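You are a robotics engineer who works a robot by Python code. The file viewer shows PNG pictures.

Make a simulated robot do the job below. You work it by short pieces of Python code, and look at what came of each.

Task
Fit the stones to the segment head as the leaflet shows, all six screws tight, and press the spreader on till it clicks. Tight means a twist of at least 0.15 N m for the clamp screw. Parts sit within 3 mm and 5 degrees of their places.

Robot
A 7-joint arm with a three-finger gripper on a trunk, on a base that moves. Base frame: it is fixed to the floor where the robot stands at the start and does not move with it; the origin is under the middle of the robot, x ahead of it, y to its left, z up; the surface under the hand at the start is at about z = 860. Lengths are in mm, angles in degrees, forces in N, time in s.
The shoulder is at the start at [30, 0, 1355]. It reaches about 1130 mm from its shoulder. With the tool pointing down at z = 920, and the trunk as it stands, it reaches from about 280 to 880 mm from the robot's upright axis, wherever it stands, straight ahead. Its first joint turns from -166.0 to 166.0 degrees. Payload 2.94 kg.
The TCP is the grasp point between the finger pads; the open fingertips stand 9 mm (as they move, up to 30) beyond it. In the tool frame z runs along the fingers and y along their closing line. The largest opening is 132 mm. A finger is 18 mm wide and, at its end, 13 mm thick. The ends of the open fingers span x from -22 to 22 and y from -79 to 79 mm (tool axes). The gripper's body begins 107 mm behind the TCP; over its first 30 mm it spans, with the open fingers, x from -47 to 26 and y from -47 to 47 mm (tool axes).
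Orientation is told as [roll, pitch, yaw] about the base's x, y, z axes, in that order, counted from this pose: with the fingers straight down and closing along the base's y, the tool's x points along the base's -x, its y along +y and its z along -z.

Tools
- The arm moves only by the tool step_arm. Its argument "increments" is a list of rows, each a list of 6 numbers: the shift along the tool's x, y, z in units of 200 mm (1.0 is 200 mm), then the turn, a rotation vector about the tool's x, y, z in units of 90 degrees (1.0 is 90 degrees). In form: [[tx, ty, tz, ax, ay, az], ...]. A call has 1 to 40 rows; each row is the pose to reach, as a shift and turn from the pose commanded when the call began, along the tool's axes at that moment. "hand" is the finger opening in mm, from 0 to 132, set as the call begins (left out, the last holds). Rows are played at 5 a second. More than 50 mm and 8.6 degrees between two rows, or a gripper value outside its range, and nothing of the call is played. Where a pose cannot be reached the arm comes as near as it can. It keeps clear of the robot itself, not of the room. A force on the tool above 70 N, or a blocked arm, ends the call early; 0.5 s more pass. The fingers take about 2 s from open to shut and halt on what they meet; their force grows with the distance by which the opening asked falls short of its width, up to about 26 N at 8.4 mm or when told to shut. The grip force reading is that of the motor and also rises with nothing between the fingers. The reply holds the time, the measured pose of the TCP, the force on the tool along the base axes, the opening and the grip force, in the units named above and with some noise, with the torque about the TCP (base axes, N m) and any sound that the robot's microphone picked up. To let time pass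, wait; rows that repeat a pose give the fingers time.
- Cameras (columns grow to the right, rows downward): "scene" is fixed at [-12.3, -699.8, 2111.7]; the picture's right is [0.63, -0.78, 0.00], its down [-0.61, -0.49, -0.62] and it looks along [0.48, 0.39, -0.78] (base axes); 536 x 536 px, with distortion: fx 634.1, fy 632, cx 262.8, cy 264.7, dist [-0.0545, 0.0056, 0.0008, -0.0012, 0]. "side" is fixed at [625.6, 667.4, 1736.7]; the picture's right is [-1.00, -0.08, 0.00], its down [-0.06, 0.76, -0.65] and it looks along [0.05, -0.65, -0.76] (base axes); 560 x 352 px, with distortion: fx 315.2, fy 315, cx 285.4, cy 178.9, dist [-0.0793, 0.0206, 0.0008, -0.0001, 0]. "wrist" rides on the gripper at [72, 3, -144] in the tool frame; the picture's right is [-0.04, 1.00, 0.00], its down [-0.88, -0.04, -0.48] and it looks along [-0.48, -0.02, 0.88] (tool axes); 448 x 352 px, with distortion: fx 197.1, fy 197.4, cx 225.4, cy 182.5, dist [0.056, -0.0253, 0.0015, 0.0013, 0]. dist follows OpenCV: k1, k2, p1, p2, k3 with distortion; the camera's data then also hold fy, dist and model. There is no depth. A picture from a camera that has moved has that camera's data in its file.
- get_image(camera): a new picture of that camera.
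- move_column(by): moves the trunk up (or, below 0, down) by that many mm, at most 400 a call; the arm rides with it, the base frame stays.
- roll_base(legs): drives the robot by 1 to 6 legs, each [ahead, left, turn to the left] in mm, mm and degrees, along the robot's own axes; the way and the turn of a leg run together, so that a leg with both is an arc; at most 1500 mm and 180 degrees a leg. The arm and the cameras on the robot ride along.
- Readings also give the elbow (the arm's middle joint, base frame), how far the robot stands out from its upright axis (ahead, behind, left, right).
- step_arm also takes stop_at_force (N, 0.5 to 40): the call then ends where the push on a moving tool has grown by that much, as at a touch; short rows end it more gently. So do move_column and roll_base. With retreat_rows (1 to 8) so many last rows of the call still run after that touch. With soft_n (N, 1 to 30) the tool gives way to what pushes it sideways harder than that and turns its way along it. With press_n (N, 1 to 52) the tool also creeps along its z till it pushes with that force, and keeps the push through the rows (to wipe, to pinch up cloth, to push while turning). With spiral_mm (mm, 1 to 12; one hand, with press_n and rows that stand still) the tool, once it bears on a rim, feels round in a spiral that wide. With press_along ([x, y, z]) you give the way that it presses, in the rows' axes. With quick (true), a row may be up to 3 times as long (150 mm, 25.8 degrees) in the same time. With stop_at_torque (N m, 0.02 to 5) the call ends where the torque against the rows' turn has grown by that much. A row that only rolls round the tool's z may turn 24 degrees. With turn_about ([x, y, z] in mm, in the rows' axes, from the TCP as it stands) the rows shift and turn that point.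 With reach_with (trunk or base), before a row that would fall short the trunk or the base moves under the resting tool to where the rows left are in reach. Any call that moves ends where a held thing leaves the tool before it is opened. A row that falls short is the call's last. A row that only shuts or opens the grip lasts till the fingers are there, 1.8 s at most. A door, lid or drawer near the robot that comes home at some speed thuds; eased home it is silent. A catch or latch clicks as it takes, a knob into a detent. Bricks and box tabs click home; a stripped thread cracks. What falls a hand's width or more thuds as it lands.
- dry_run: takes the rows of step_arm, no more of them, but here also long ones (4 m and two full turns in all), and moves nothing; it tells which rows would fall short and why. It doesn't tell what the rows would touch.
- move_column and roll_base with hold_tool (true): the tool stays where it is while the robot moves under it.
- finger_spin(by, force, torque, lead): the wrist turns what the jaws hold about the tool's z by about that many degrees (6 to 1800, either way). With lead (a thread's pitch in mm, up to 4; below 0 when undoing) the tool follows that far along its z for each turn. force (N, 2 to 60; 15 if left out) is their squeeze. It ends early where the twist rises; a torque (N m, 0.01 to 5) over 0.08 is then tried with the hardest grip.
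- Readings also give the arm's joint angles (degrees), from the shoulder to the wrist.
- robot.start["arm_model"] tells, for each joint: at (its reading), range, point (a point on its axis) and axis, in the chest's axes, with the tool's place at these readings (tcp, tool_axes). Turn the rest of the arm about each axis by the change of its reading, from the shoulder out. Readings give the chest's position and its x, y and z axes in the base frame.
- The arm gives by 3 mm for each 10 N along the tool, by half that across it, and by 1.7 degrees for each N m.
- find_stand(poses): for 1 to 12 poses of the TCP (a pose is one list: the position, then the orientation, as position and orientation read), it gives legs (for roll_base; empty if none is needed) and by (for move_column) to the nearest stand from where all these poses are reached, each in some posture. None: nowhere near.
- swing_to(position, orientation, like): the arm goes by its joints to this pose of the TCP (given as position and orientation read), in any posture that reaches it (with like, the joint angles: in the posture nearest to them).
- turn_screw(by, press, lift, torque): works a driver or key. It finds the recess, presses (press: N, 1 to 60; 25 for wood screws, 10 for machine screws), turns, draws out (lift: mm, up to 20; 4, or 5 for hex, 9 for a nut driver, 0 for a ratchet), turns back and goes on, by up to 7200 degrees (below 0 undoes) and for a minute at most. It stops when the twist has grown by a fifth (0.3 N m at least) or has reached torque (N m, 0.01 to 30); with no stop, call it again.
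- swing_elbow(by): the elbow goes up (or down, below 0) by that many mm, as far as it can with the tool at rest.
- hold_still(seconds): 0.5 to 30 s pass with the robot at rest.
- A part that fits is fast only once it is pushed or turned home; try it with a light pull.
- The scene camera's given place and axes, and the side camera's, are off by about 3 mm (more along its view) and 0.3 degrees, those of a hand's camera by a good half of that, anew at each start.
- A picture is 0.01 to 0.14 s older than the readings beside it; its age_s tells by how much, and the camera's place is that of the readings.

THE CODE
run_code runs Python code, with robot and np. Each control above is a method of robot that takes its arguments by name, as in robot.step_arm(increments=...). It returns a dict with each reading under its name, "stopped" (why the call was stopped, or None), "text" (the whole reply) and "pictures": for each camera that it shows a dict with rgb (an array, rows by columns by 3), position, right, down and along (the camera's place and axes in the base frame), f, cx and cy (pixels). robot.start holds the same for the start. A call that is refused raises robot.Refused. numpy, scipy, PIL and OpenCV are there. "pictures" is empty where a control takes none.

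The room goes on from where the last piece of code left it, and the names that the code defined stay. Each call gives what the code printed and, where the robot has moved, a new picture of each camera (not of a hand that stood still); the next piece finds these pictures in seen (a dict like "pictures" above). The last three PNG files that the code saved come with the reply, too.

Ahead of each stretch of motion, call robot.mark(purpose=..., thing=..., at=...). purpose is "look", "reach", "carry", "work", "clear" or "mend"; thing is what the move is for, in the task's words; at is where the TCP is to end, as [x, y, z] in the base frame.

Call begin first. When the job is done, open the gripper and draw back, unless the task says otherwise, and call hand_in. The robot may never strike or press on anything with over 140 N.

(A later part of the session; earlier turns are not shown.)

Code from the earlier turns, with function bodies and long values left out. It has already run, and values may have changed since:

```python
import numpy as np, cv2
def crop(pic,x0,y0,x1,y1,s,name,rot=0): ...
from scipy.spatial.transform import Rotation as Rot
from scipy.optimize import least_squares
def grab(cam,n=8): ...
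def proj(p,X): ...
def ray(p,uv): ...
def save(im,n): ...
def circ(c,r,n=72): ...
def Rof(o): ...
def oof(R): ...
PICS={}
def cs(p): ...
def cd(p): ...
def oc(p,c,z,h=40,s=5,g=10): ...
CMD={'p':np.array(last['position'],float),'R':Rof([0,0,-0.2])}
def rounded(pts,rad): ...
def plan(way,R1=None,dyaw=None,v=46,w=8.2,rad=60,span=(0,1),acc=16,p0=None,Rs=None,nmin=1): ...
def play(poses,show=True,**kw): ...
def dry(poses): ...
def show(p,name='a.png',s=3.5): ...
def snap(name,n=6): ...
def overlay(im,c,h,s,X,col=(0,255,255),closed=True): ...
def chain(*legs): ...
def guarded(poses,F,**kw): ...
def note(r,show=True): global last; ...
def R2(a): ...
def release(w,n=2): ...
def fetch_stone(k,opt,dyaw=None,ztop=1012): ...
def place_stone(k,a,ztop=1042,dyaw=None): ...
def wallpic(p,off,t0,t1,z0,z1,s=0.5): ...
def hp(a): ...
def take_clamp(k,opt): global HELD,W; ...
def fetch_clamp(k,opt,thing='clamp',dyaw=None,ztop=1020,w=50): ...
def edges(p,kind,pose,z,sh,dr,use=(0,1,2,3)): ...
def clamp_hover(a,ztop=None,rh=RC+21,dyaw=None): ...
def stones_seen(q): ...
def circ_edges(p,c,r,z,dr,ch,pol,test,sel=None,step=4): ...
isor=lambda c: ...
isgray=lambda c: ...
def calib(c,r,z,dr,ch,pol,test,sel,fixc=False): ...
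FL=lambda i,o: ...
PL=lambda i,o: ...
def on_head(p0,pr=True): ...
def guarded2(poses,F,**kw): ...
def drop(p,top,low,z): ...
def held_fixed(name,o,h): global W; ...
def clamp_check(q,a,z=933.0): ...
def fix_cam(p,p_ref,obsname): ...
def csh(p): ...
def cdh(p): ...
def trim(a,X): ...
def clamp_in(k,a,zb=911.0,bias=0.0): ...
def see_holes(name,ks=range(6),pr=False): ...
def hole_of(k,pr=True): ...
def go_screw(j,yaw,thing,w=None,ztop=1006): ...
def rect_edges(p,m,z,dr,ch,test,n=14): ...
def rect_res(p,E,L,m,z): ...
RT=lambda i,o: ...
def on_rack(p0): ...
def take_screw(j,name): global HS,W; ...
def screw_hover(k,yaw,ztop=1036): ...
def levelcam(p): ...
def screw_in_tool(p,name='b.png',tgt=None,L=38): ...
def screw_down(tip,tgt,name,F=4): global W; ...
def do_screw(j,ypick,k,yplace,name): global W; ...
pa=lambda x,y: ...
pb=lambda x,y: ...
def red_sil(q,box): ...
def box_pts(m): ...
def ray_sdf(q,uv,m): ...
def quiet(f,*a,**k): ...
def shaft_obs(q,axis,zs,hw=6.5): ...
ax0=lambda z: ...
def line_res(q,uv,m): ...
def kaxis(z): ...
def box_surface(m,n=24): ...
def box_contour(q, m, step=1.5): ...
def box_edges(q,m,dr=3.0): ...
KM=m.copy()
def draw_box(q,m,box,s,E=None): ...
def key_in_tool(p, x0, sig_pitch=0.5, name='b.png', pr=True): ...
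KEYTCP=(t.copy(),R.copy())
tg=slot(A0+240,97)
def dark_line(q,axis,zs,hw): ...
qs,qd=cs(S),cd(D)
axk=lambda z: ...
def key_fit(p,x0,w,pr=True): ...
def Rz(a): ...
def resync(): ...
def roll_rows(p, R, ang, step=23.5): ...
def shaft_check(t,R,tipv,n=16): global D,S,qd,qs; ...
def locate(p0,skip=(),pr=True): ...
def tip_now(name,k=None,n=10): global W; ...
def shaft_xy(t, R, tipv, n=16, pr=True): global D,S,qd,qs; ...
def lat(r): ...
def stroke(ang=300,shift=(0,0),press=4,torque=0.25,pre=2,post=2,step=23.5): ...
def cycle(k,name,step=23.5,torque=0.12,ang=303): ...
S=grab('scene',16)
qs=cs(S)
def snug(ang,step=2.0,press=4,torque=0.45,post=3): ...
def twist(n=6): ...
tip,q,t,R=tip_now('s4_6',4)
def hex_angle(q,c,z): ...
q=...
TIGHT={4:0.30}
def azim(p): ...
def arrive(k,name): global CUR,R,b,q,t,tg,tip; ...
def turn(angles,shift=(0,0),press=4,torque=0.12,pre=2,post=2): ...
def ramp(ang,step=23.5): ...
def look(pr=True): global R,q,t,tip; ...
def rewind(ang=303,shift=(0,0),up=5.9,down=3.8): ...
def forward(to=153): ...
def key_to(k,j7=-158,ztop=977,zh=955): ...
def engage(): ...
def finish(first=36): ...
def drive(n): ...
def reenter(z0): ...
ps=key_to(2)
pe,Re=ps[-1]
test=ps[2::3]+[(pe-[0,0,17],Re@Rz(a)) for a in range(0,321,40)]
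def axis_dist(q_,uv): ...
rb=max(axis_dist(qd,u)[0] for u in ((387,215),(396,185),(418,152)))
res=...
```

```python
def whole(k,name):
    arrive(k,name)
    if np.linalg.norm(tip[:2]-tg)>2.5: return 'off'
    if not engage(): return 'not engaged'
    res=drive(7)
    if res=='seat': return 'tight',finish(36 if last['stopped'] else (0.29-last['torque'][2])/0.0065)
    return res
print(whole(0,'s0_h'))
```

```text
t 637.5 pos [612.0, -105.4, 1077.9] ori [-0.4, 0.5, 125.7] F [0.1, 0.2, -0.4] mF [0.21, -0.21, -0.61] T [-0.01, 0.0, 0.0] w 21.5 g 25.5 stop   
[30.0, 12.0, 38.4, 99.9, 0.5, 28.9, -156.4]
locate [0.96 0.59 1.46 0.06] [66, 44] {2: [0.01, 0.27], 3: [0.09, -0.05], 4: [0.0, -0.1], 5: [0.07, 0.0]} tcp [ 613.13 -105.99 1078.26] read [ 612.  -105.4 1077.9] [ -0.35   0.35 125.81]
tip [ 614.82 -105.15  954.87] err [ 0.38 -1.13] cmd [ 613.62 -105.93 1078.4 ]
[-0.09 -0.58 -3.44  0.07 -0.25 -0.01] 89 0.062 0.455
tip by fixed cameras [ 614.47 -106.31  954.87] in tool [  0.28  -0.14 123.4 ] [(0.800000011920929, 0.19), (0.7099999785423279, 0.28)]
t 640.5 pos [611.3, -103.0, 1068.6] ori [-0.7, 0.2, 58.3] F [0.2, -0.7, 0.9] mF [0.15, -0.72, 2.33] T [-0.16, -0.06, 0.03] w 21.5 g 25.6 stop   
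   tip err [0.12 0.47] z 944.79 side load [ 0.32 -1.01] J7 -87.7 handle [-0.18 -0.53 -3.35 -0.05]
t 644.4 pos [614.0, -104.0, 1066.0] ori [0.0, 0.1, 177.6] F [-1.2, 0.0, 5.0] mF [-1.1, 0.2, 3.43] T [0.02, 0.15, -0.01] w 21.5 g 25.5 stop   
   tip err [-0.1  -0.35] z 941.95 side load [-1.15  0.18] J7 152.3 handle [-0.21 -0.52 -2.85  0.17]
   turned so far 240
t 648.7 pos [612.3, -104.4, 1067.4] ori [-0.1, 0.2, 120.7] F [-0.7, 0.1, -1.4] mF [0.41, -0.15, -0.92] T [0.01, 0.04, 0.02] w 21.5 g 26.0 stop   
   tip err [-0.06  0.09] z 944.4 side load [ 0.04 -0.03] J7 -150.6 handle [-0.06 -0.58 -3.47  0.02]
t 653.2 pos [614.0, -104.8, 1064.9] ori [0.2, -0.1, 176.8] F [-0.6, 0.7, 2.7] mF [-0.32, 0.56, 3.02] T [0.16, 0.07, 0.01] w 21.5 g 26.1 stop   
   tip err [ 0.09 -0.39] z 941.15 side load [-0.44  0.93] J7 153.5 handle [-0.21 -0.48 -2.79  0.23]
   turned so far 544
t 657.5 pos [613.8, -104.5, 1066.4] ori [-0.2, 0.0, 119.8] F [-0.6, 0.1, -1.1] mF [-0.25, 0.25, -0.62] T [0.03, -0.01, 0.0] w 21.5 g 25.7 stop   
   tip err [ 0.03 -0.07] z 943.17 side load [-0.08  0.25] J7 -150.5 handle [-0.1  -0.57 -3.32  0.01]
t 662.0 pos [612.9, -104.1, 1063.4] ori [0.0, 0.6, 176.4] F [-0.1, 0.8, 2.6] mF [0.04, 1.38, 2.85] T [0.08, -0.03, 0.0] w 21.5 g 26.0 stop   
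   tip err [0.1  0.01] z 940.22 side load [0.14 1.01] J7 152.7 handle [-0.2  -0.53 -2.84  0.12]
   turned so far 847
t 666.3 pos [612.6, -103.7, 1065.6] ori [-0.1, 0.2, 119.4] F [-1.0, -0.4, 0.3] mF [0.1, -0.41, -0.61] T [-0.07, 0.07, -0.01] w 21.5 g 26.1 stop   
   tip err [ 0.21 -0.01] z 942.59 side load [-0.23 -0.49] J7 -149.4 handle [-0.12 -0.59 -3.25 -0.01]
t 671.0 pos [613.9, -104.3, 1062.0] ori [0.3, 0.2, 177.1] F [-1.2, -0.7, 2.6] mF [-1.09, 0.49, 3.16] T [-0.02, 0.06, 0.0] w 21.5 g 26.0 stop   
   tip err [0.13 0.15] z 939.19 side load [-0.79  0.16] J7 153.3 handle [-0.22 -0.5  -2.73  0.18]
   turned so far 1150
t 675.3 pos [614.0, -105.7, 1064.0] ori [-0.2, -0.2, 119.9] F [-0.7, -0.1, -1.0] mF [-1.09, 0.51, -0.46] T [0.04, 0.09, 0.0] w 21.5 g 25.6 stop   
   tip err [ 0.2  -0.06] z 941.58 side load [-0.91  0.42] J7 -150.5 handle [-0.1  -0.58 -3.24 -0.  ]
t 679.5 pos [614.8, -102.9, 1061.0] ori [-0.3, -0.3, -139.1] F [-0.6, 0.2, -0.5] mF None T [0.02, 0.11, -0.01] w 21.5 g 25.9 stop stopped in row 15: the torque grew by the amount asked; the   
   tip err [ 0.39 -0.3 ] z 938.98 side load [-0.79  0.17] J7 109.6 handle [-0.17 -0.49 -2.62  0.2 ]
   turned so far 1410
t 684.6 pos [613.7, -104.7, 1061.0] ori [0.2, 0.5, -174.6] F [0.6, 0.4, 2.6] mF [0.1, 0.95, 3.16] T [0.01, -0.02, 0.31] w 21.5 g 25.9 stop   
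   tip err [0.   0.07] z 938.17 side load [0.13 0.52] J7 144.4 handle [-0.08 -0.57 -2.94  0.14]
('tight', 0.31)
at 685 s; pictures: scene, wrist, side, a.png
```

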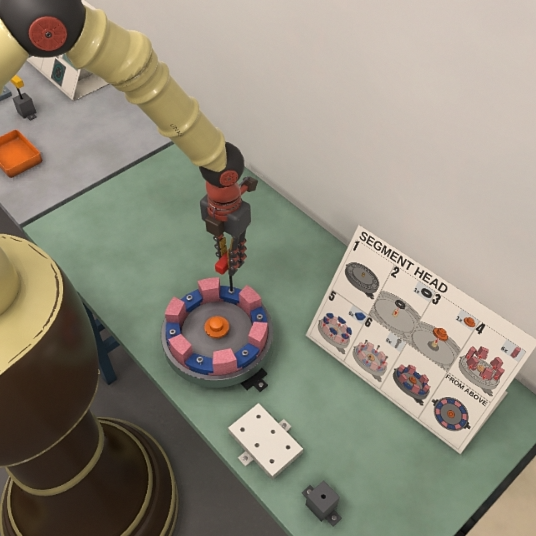

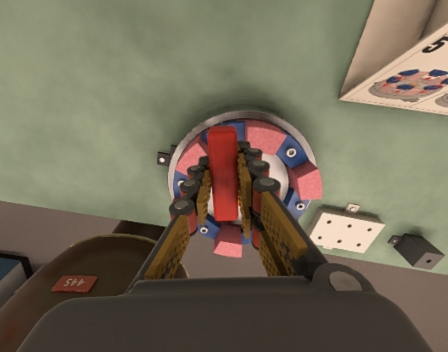

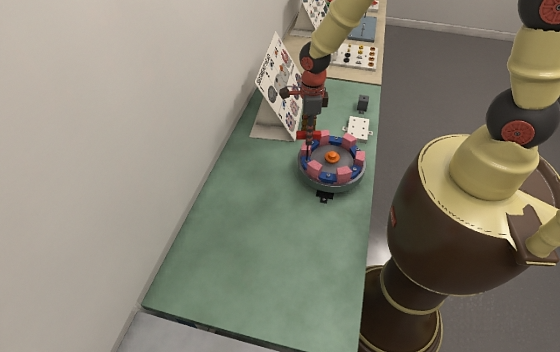

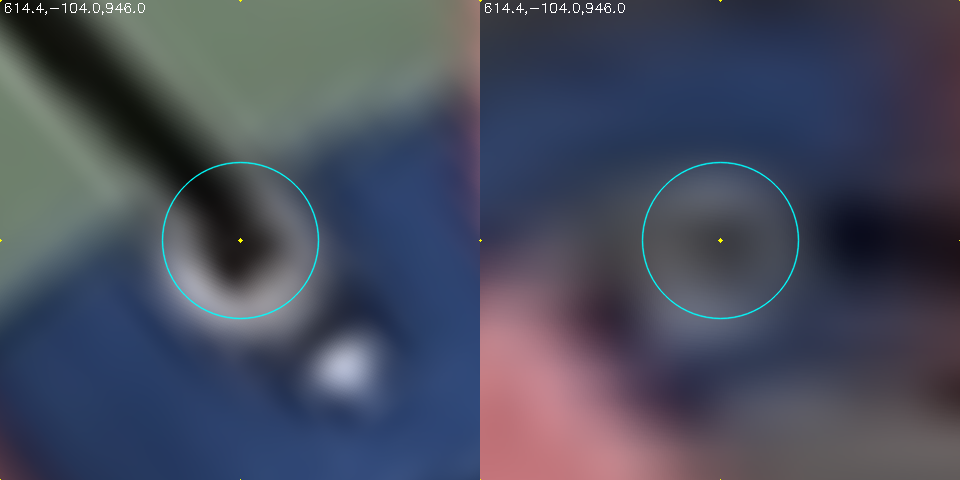

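```python
print(whole(3,'s3_h')); print(TIGHT)
```

```text
t 689.3 pos [429.7, -173.3, 1076.4] ori [-0.6, 0.3, 107.0] F [-0.5, 0.0, -1.4] mF [0.4, -0.2, -1.17] T [0.01, 0.0, 0.0] w 21.5 g 25.5 stop   
[52.3, 1.6, 43.4, 112.0, 1.2, 22.5, -160.7]
locate [0.01 2.11 1.97 0.14] [52, 24, 38] {0: [-0.02, 0.07], 1: [-0.04, 0.01], 4: [-0.15, -0.17], 5: [0.07, -0.08]} tcp [ 429.49 -173.96 1077.2 ] read [ 429.7 -173.3 1076.4] [ -0.52   0.26 107.05]
tip [ 431.65 -173.41  953.82] err [-1.2  -1.13] cmd [ 431.73 -173.93 1078.4 ]
[-0.04 -0.57 -3.19  0.07 -0.25 -0.  ] 83 0.075 0.377
tip by fixed cameras [ 431.41 -174.56  953.82] in tool [  0.58  -0.53 123.4 ] [(0.7200000286102295, 0.13), (0.75, 0.32)]
t 692.4 pos [431.6, -171.0, 1067.3] ori [-0.5, 0.2, 39.9] F [-0.4, -1.0, 3.0] mF [-1.21, -1.25, 1.65] T [-0.23, 0.23, 0.0] w 21.5 g 25.9 stop   
   tip err [0.18 0.48] z 945.45 side load [-1.53 -1.55] J7 -90.6 handle [-0.05 -0.5  -3.07  0.02]
t 696.2 pos [432.1, -174.3, 1065.5] ori [-0.3, -0.2, 156.0] F [-0.8, 1.6, 5.4] mF [-0.33, 1.33, 3.56] T [0.18, 0.1, 0.02] w 21.5 g 25.8 stop   
   tip err [-0.31 -0.42] z 943.0 side load [-0.57  1.39] J7 151.5 handle [-0.02 -0.71 -3.04  0.14]
   turned so far 242
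t 700.5 pos [429.3, -172.0, 1068.4] ori [-0.3, 0.0, 99.0] F [1.9, -0.8, -1.6] mF [0.74, 0.18, -0.32] T [-0.05, -0.04, 0.0] w 21.5 g 25.8 stop   
   tip err [-0.66  0.02] z 945.97 side load [ 0.53 -0.11] J7 -152.0 handle [-0.05 -0.56 -3.05  0.03]
t 705.0 pos [432.4, -173.4, 1064.5] ori [0.0, 0.1, 154.2] F [-0.4, 0.2, 2.8] mF [0.04, 1.06, 2.57] T [0.07, 0.06, 0.01] w 21.5 g 26.1 stop   
   tip err [-0.24 -0.41] z 941.73 side load [-0.22  0.81] J7 153.9 handle [-0.03 -0.73 -3.02  0.06]
   turned so far 548
t 709.3 pos [431.7, -171.7, 1065.6] ori [-0.1, 0.3, 97.3] F [-1.4, -0.9, -0.4] mF [-0.73, -0.09, -0.67] T [0.0, 0.16, 0.0] w 21.5 g 26.0 stop   
   tip err [-0.28 -0.11] z 943.56 side load [-1.01 -0.04] J7 -149.2 handle [-0.05 -0.56 -3.03  0.01]
t 713.8 pos [429.3, -173.5, 1063.7] ori [-0.2, 0.5, 154.9] F [0.7, 1.3, 2.3] mF [-0.09, 1.02, 3.43] T [0.13, -0.08, 0.04] w 21.5 g 26.0 stop   
   tip err [-0.33 -0.65] z 940.14 side load [0.28 1.03] J7 151.0 handle [-0.1  -0.69 -2.95  0.07]
   turned so far 848
t 718.1 pos [430.5, -172.0, 1065.9] ori [-0.3, 0.0, 97.9] F [-0.2, 0.3, -0.9] mF [-0.71, 0.09, -0.26] T [0.04, 0.08, 0.04] w 21.5 g 25.6 stop   
   tip err [-0.55 -0.26] z 943.09 side load [-0.68  0.21] J7 -150.8 handle [-0.04 -0.53 -3.02  0.01]
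t 722.6 pos [433.8, -173.9, 1063.1] ori [0.1, 0.1, 154.4] F [-1.0, 0.3, 2.6] mF [-0.35, 0.58, 2.7] T [0.03, 0.18, 0.02] w 21.5 g 26.4 stop   
   tip err [ 0.16 -0.41] z 939.66 side load [-0.9   0.41] J7 153.9 handle [-0.06 -0.72 -2.95  0.04]
   turned so far 1153
t 726.9 pos [430.8, -174.0, 1064.3] ori [-0.4, 0.1, 97.0] F [0.0, 0.0, -0.8] mF [0.03, 0.21, -0.82] T [0.01, -0.06, 0.01] w 21.5 g 26.1 stop   
   tip err [-0.41 -0.41] z 941.54 side load [0.26 0.15] J7 -150.3 handle [-0.1  -0.55 -2.92 -0.01]
t 731.5 pos [431.8, -175.2, 1062.2] ori [-0.6, 0.1, 163.9] F [0.0, 1.1, -0.5] mF None T [0.12, 0.01, 0.0] w 21.5 g 26.5 stop stopped in row 16: the torque grew by the amount asked; the   
   tip err [-0.01 -0.53] z 938.25 side load [-0.05  1.01] J7 142.2 handle [-0.05 -0.57 -2.96  0.23]
   turned so far 1445
t 733.8 pos [432.7, -172.5, 1064.4] ori [0.0, 0.5, -132.5] F [-0.5, 0.1, -1.2] mF [-0.33, 0.3, -0.44] T [0.02, 0.02, 0.01] w 21.5 g 25.7 stop   
   tip err [ 0.35 -0.16] z 941.0 side load [-0.25  0.23] J7 79.4 handle [-0.02 -0.62 -2.96 -0.02]
t 739.3 pos [432.5, -174.3, 1060.5] ori [-0.5, 0.5, -171.9] F [0.0, 1.4, 5.9] mF [-0.11, 1.27, 3.17] T [0.04, 0.03, 0.23] w 21.5 g 26.0 stop   
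   tip err [ 0.28 -0.17] z 938.26 side load [-0.18  0.8 ] J7 117.7 handle [ 0.06 -0.62 -2.98  0.32]
t 740.7 pos [432.4, -174.3, 1060.5] ori [-0.3, 0.2, 178.9] F [1.0, 2.6, 2.6] mF [-0.31, 1.69, 3.38] T [-0.02, -0.05, 0.28] w 21.5 g 25.8 stop   
   tip err [-0.01 -0.14] z 938.03 side load [0.05 0.76] J7 127.3 handle [ 0.03 -0.59 -2.99  0.35]
('tight', 0.28)
{4: 0.3, 1: 0.36, 5: 0.31, 2: 0.26, 0: 0.31, 3: 0.28}
at 741 s; pictures: scene, wrist, side, a.png
```

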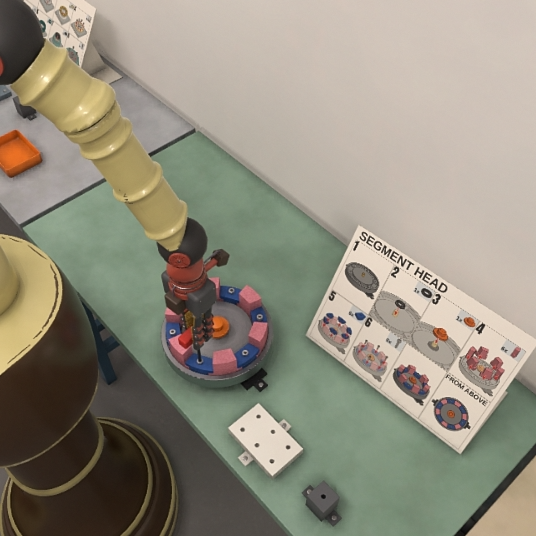

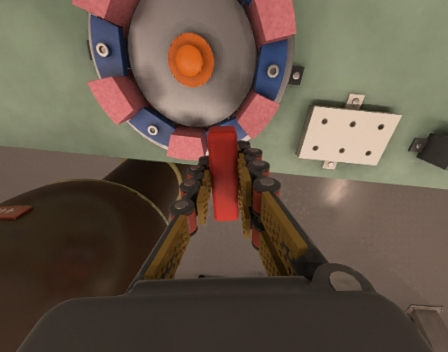

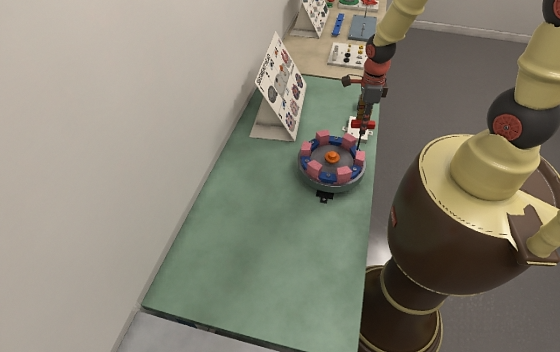

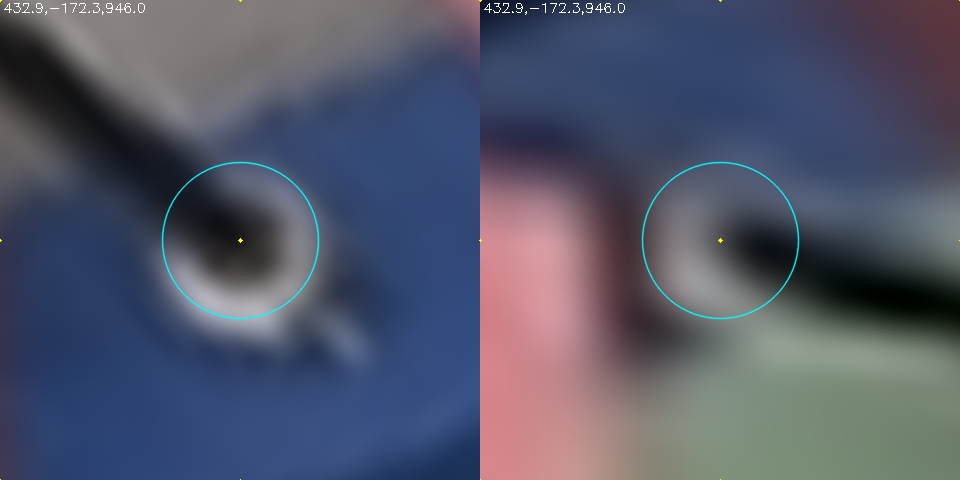

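```python
HK=np.array([369.9,-540.9])
robot.mark(purpose='carry',thing='hex key',at=[*map(float,HK),989])
TIP=np.array([-0.35,-0.9,123.4])
y0=oof(CMD['R'])[2]; dyaw=(80.4-y0)%360; print(y0,dyaw); Rn=Rof([0,0,80.4]); end=np.r_[HK-(Rn@TIP)[:2]-[0.3,0.3],925+123.4]
c=CMD['p'].copy(); Ru=CMD['R']@Rz(-3); zt=977+123.4
ps=[(c+[0,0,1],Ru),(c+[0,0,5],Ru),(c+[0,0,14],Ru)]
n=16; w=np.ones(n); w[0]=w[-1]=0.5; a=np.cumsum(w)/w.sum(); v=(end[:2]-c[:2])
P=rounded([ps[-1][0],np.r_[c[:2],zt+4],np.r_[c[:2]+0.3*v,zt+4],np.r_[end[:2],end[2]+22],end+[0,0,4]],[14,60,14]); s=np.r_[0,np.cumsum(np.linalg.norm(np.diff(P,axis=0),axis=1))]
u=np.linspace(0,1,n+1)[1:]; v0=9*n/s[-1]; v1=3*n/s[-1]; f=(u**3-2*u**2+u)*v0+(-2*u**3+3*u**2)+(u**3-u**2)*v1
rest=Rot.from_matrix(Ru.T@Rof([0,0,y0+3])).as_rotvec()
for ai,fi in zip(a,f): ps.append((np.array([np.interp(fi*s[-1],s,P[:,j]) for j in range(3)]),Rz((dyaw-3)*ai)@Ru@Rot.from_rotvec(rest*ai).as_matrix()))
ps+=[(end+[0,0,1.5],Rn),(end,Rn),(end,Rn)]
tx=dry(ps); print(tx); print([np.r_[p,oof(R_)[2]].round(0).tolist() for p,R_ in ps]); assert 'every row is in reach' in tx
r=play(ps,quick=True); print(r['joint angles'])
W=snap('key_back',10); q,t,R=on_rack(W); tip=t+R@TIP; print('tip',tip.round(2),'err',(tip[:2]-HK).round(2),oof(R).round(2))
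b=shaft_xy(t,R,TIP)
ims=[]
for qq,h in ((qs,30),(q,30)):
    im=oc(qq,HK,913.6,h,10,h); im=np.clip(255*(im/255.)**0.6,0,255).astype(np.uint8); overlay(im,HK,h,10,circ([*HK,0],4.7))
    overlay(im,HK,h,10,np.c_[np.array([[22,22],[22,-22],[-22,-22],[-22,22],[22,22]])@R2(-9.4).T+HK,np.zeros(5)]); ims.append(im)
save(np.hstack(ims),'a.png')
```

```text
178.59420754385494 261.80579245614507
every row is in reach
[[433.0, -175.0, 1061.0, -178.0], [433.0, -175.0, 1065.0, -178.0], [433.0, -175.0, 1074.0, -178.0], [433.0, -175.0, 1086.0, -170.0], [432.0, -180.0, 1103.0, -153.0], [428.0, -203.0, 1104.0, -135.0], [423.0, -231.0, 1104.0, -118.0], [417.0, -262.0, 1104.0, -101.0], [412.0, -295.0, 1102.0, -84.0], [406.0, -329.0, 1098.0, -66.0], [399.0, -364.0, 1094.0, -49.0], [393.0, -399.0, 1089.0, -32.0], [388.0, -432.0, 1085.0, -14.0], [382.0, -463.0, 1081.0, 3.0], [377.0, -491.0, 1077.0, 20.0], [373.0, -516.0, 1074.0, 37.0], [370.0, -534.0, 1070.0, 55.0], [369.0, -541.0, 1059.0, 72.0], [369.0, -541.0, 1052.0, 80.0], [369.0, -541.0, 1050.0, 80.0], [369.0, -541.0, 1048.0, 80.0], [369.0, -541.0, 1048.0, 80.0]]
t 745.3 pos [365.7, -540.7, 1050.9] ori [-0.2, 0.2, 80.2] F [0.5, 0.1, -0.7] mF None T [0.04, -0.01, 0.01] w 21.5 g 26.1 stop   
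[74.9, 41.1, 25.7, 66.5, 0.2, 46.2, -155.5]
on_rack [-1.65  0.62  0.28] [5, 0, 14, 0] 0.17 tcp [ 366.04 -541.49 1050.28] read [ 365.7 -540.7 1050.9]
tip [ 367.26 -541.59  926.88] err [-2.64 -0.69] [-0.15  0.11 80.09]
tip by fixed cameras [ 368.66 -542.6   926.88] in tool [  0.4   -2.45 123.41] [(0.05999999865889549, 0.87), (0.6800000071525574, 0.21)]
at 745 s; pictures: scene, wrist, side, a.png
```

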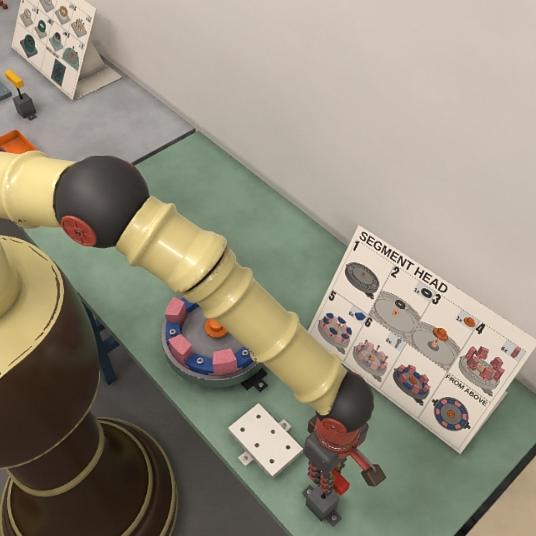

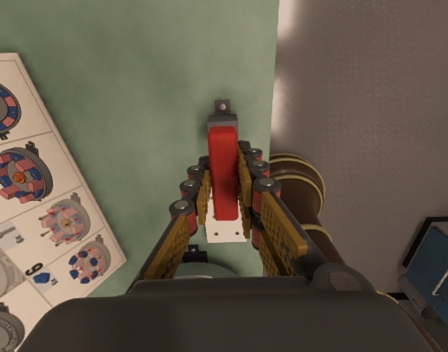

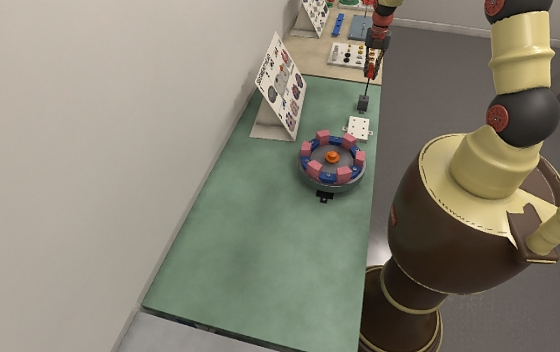

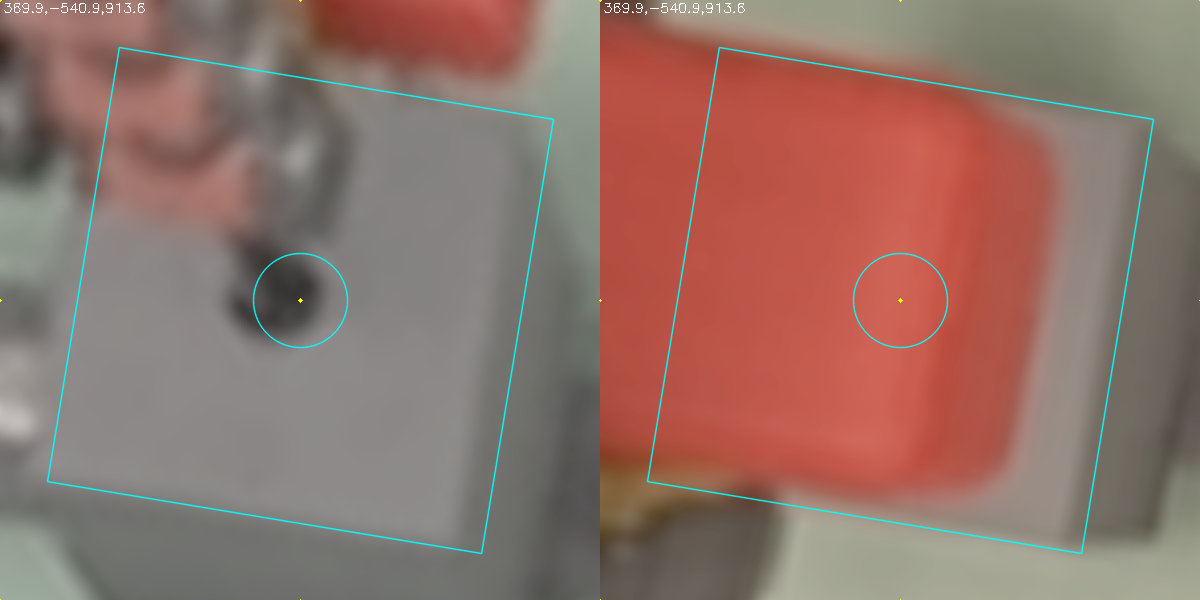

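```python
r=note(robot.hold_still(seconds=0.5))
def holder_fit(q,name=None):
    f=q['f32']; Rm=R2(-9.4); out={}
    def edge(P,ch,pol):
        uv=proj(q,np.c_[P@Rm.T+HK,np.full(len(P),913.6)]).astype(np.float32); col=cv2.remap(f,uv[None,:,0],uv[None,:,1],cv2.INTER_CUBIC)[0]
        d=pol*np.gradient(cv2.GaussianBlur((col@np.float32(ch))[:,None],(1,41),7)[:,0]); return np.argmax(d)
    s=np.arange(-3.5,3.5,0.05)
    ny=np.median([-(22+s[edge(np.c_[np.full(len(s),x_),-(22+s)],[.33,.33,.33],-1)]) for x_ in np.linspace(-17,17,12)])
    xs=[np.median([sg*(22+s[edge(np.c_[sg*(22+s),np.full(len(s),y_)],[0,1,0],1)]) for y_ in np.linspace(-19.5,-16,6)]) for sg in (1,-1)]
    c=Rm@np.array([np.mean(xs),ny+22.05])+HK; print('holder edges',np.round(xs,2),round(ny,2),'centre',c.round(2)); return c
for n in ('key_above','key_low','key_grip'):
    q_,t_,R_=quiet(on_rack,PICS[n]); c_=holder_fit(q_); print(n,'tool axis at holder top',(t_+R_[:,2]*(913.6-t_[2])/R_[2,2])[:2]-c_)
W=snap('key_back2',10); q,t,R=on_rack(W); tip=t+R@TIP; hc=holder_fit(q); print('tip',tip.round(2),'err',(tip[:2]-hc).round(2),oof(R).round(2),CMD['p'].round(2))
im=oc(q,HK,913.6,30,12,30); im=np.clip(255*(im/255.)**0.6,0,255).astype(np.uint8); overlay(im,HK,30,12,np.c_[np.array([[22,22],[22,-22],[-22,-22],[-22,22],[22,22]])@R2(-9.4).T+hc,np.zeros(5)]); save(im,'a.png')
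```

```text
t 745.8 pos [365.5, -540.4, 1051.2] ori [-0.2, 0.1, 80.0] F [-0.1, 0.0, -0.7] mF [-0.03, -0.26, -0.37] T [-0.04, 0.0, -0.02] w 21.5 g 25.8 stop   
holder edges [ 22.4 -22.3] -21.55 centre [ 370.03 -540.41]
key_above tool axis at holder top [-1.08506051 -0.78702369]
holder edges [ 22.95 -22.2 ] -19.95 centre [ 370.61 -538.89]
key_low tool axis at holder top [-1.57899431 -2.00354168]
holder edges [ 20.95 -21.8 ] -19.27 centre [ 369.93 -538.09]
key_grip tool axis at holder top [-0.80647943 -2.56088582]
on_rack [-1.42  0.49  0.21] [5, 0, 14, 0] 0.13 tcp [ 366.08 -541.29 1050.39] read [ 365.5 -540.4 1051.2]
holder edges [ 24.75 -22.1 ] -20.1 centre [ 371.53 -539.19]
tip [ 367.35 -541.44  926.99] err [-4.18 -2.25] [-0.17  0.13 80.05] [ 368.65 -541.4  1048.4 ]
at 746 s; pictures: scene, wrist, side, a.png
```

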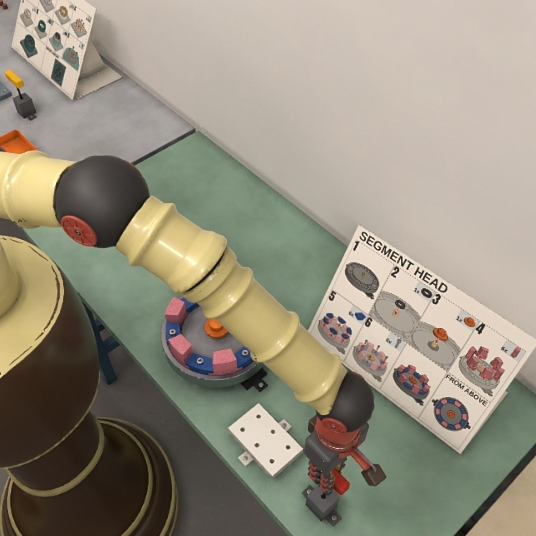

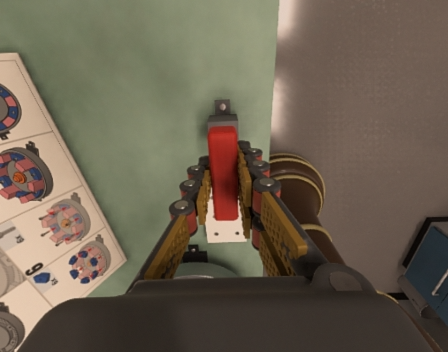

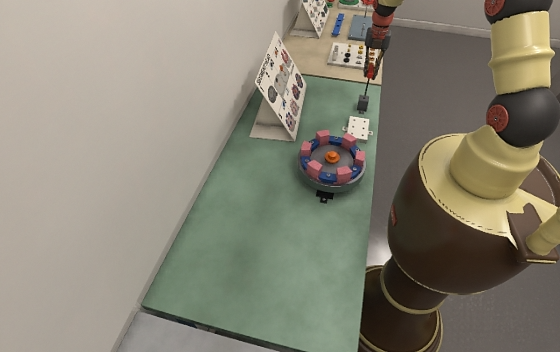

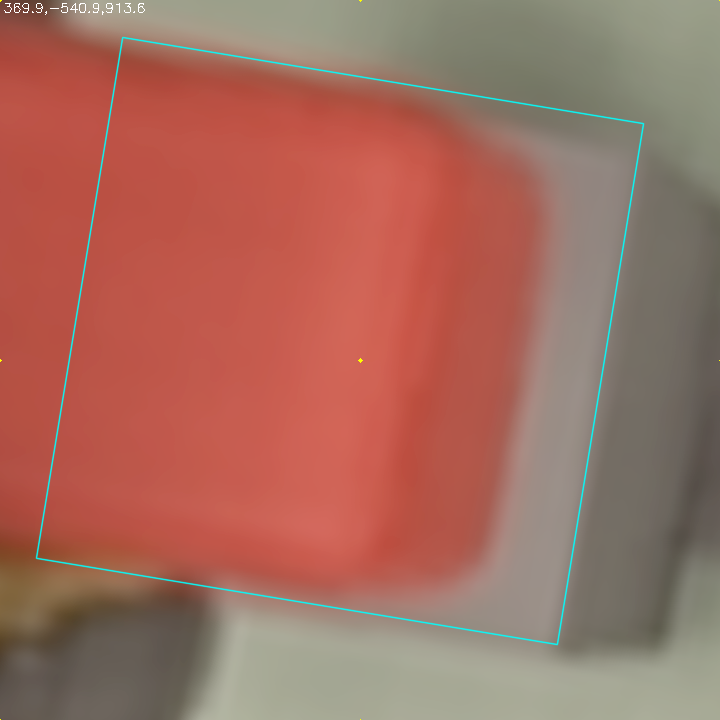

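```python
r=guarded(chain((CMD['p']+[1.6,1.8,-4.0],1.6),(CMD['p']+[1.6,1.8,-6.0],1.0)),4)
def hshow(name):
    global W,q,t,R,tip,S,qs
    W=snap(name,10); q,t,R=on_rack(W); tip=t+R@TIP; hc=holder_fit(q); print('tip',tip.round(2),oof(R).round(2),CMD['p'].round(2))
    S=grab('scene',16); qs=cs(S); ims=[]
    for qq in (qs,q):
        im=oc(qq,HK,913.6,30,12,30); im=np.clip(255*(im/255.)**0.6,0,255).astype(np.uint8); overlay(im,HK,30,12,np.c_[np.array([[22,22],[22,-22],[-22,-22],[-22,22],[22,22]])@R2(-9.4).T+tip[:2],np.zeros(5)]); ims.append(im)
    save(np.hstack(ims),'a.png')
hshow('key_back3')
```

```text
t 747.1 pos [368.8, -539.0, 1044.8] ori [-0.1, 0.1, 80.0] F [-0.1, 0.5, -1.1] mF None T [0.01, 0.0, -0.03] w 21.5 g 25.8 stop   
on_rack [-0.1  -0.51 -0.01] [5, 1, 14, 0] 0.22 tcp [ 368.43 -539.93 1045.61] read [ 368.8 -539.  1044.8]
holder edges [ 24.9  -22.22] -20.65 centre [ 371.45 -539.74]
tip [ 369.54 -539.96  922.21] [-0.09  0.09 80.12] [ 370.25 -539.6  1042.4 ]
at 747 s; pictures: scene, wrist, side, a.png
```

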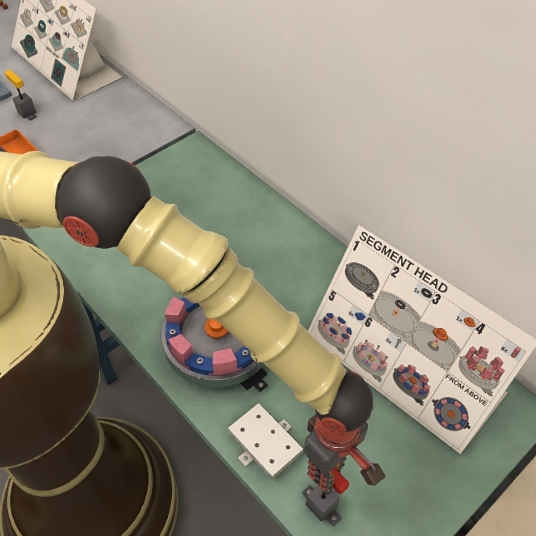

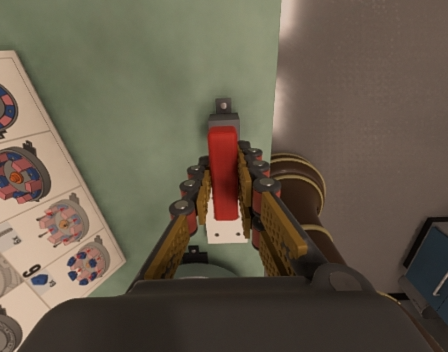

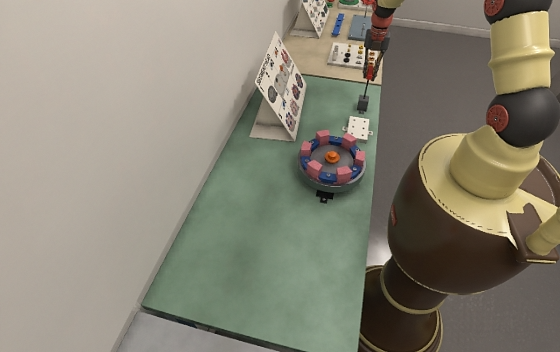

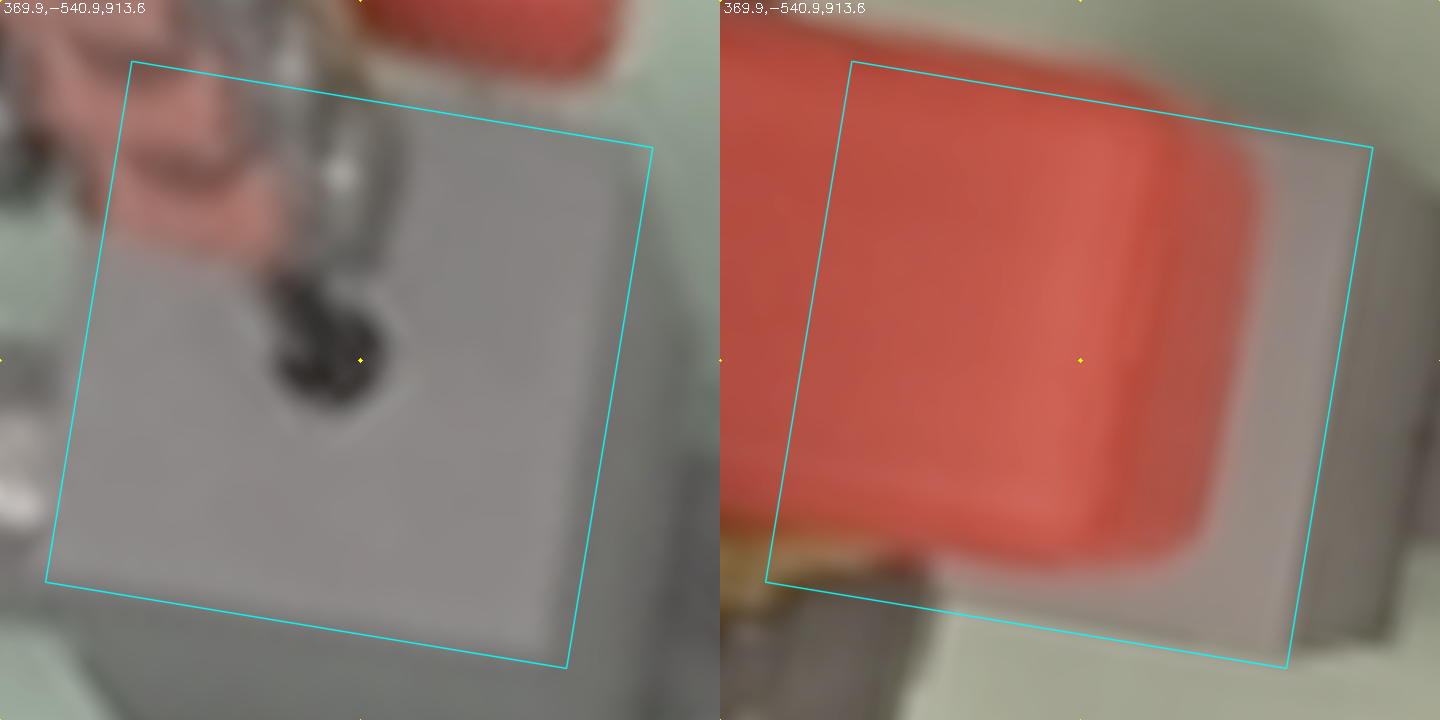

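```python
c=CMD['p'].copy()+[0.2,0.2,0]
r=guarded(chain((c+[0,0,-11],2.2),(c+[0,0,-50],4.8),(c+[0,0,-61],1.6)),5); print(r['text'])
W=snap('key_in',10); q,t,R=on_rack(W); key_fit(W,np.array([-0.15,-0.55,-3.2,0,-0.25,0]),np.array([0,0,0,0,30,3])); print(KEYTCP[0],CMD['p'])
```

```text
t 752.1 pos [370.3, -539.3, 989.7] ori [-0.1, 0.0, 80.0] F [0.3, 0.5, 0.2] mF None T [-0.04, -0.01, 0.02] w 21.5 g 26.0 stop stopped in row 22: the force on the tool changed by as much   
clock: 752.1
position: [370.3, -539.3, 989.7]
orientation: [-0.1, 0.0, 80.0]
wrist_force: [0.3, 0.5, 0.2]
torque: [-0.04, -0.01, 0.02]
gripper_width: 21.5
grasp_force: 26.0
joint angles: [74.7, 46.2, 27.0, 64.3, 0.2, 42.0, -155.2]
elbow: [285.3, -232.0, 1535.8]
joints allow a turn about the tool's z of: [320.0, -10.0]
trunk travel left (down, up): [-421.0, 119.0]
robot x, y, heading: [153.8, 139.0, -0.1]
stands out: [270.0, 295.0, 270.0, 774.0]
chest position: [157.3, 133.7, 1357.3]
chest axes: [[1.0, -0.0035, -0.0021], [0.0035, 1.0, 0.0049], [0.0021, -0.0049, 1.0]]
stopped in row 22: the force on the tool changed by as much as was asked; the commanded pose now lies on the row's line, as far along as the tool got
on_rack [-1.64  0.66 -0.08] [9, 5, 14, 0] 0.22 tcp [ 368.45 -539.79  989.29] read [ 370.3 -539.3  989.7]
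[ 0.08 -0.55 -3.11  0.02 -0.25 -0.  ] 83 0.096 0.519
[ 369.03111247 -543.09640468  990.15727366] [ 370.45423451 -539.39500674  989.53533506]
at 752 s; pictures: scene, wrist, side
```

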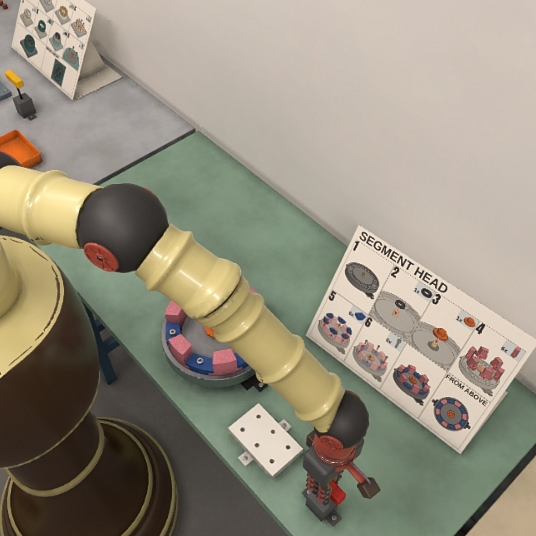

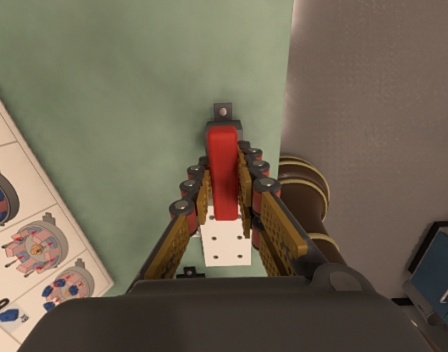

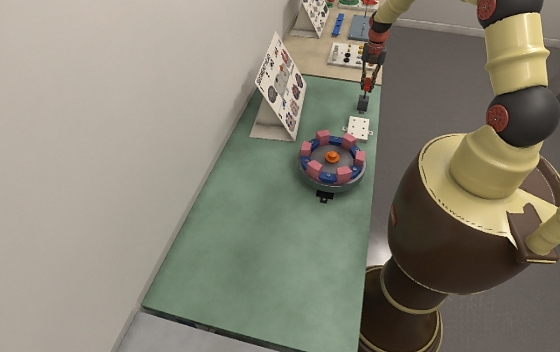

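```python
robot.mark(purpose='clear',thing='hex key',at=[330.,-490.,1160.])
release(56,2); c=CMD['p'].copy()
ps=plan([c+[0,0,95],[330,-490,1160]],rad=40,acc=10); ps.append(ps[-1]); assert 'every row is in reach' in dry(ps)
r=play(ps)
S=grab('scene',16); D=grab('side',16); qs,qd=cs(S),cd(D); W=snap('end',10)
crop(S,150,265,365,535,5,'a.png'); crop(D,285,65,390,210,9,'b.png')
E=box_edges(qs,KM,4.0); s=least_squares(lambda x:np.r_[ray_sdf(qs,E,np.r_[x[:2],KM[2],x[2],KM[4:]])],[*KM[:2],KM[3]],loss='soft_l1',f_scale=0.4) if len(E)>20 else None
print(len(E),None if s is None else s.x.round(1),KM[:4].round(1)); show(W,'c.png')
```

```text
t 753.5 pos [368.4, -537.8, 988.8] ori [-0.1, 0.1, 80.0] F [0.3, 0.1, 0.2] mF [-0.2, -0.1, 0.1] T [0.0, 0.02, -0.01] w 55.6 g 0.1 stop   
t 755.7 pos [327.2, -487.4, 1157.3] ori [-0.1, 0.1, 80.0] F [-0.3, -0.4, 0.5] mF None T [-0.02, -0.01, -0.02] w 55.6 g 0.0 stop   
77 [ 370.1 -538.2   80.6] [ 369.  -542.2  985.6   80.5]
at 756 s; pictures: scene, wrist, side, a.png, b.png, c.png
```

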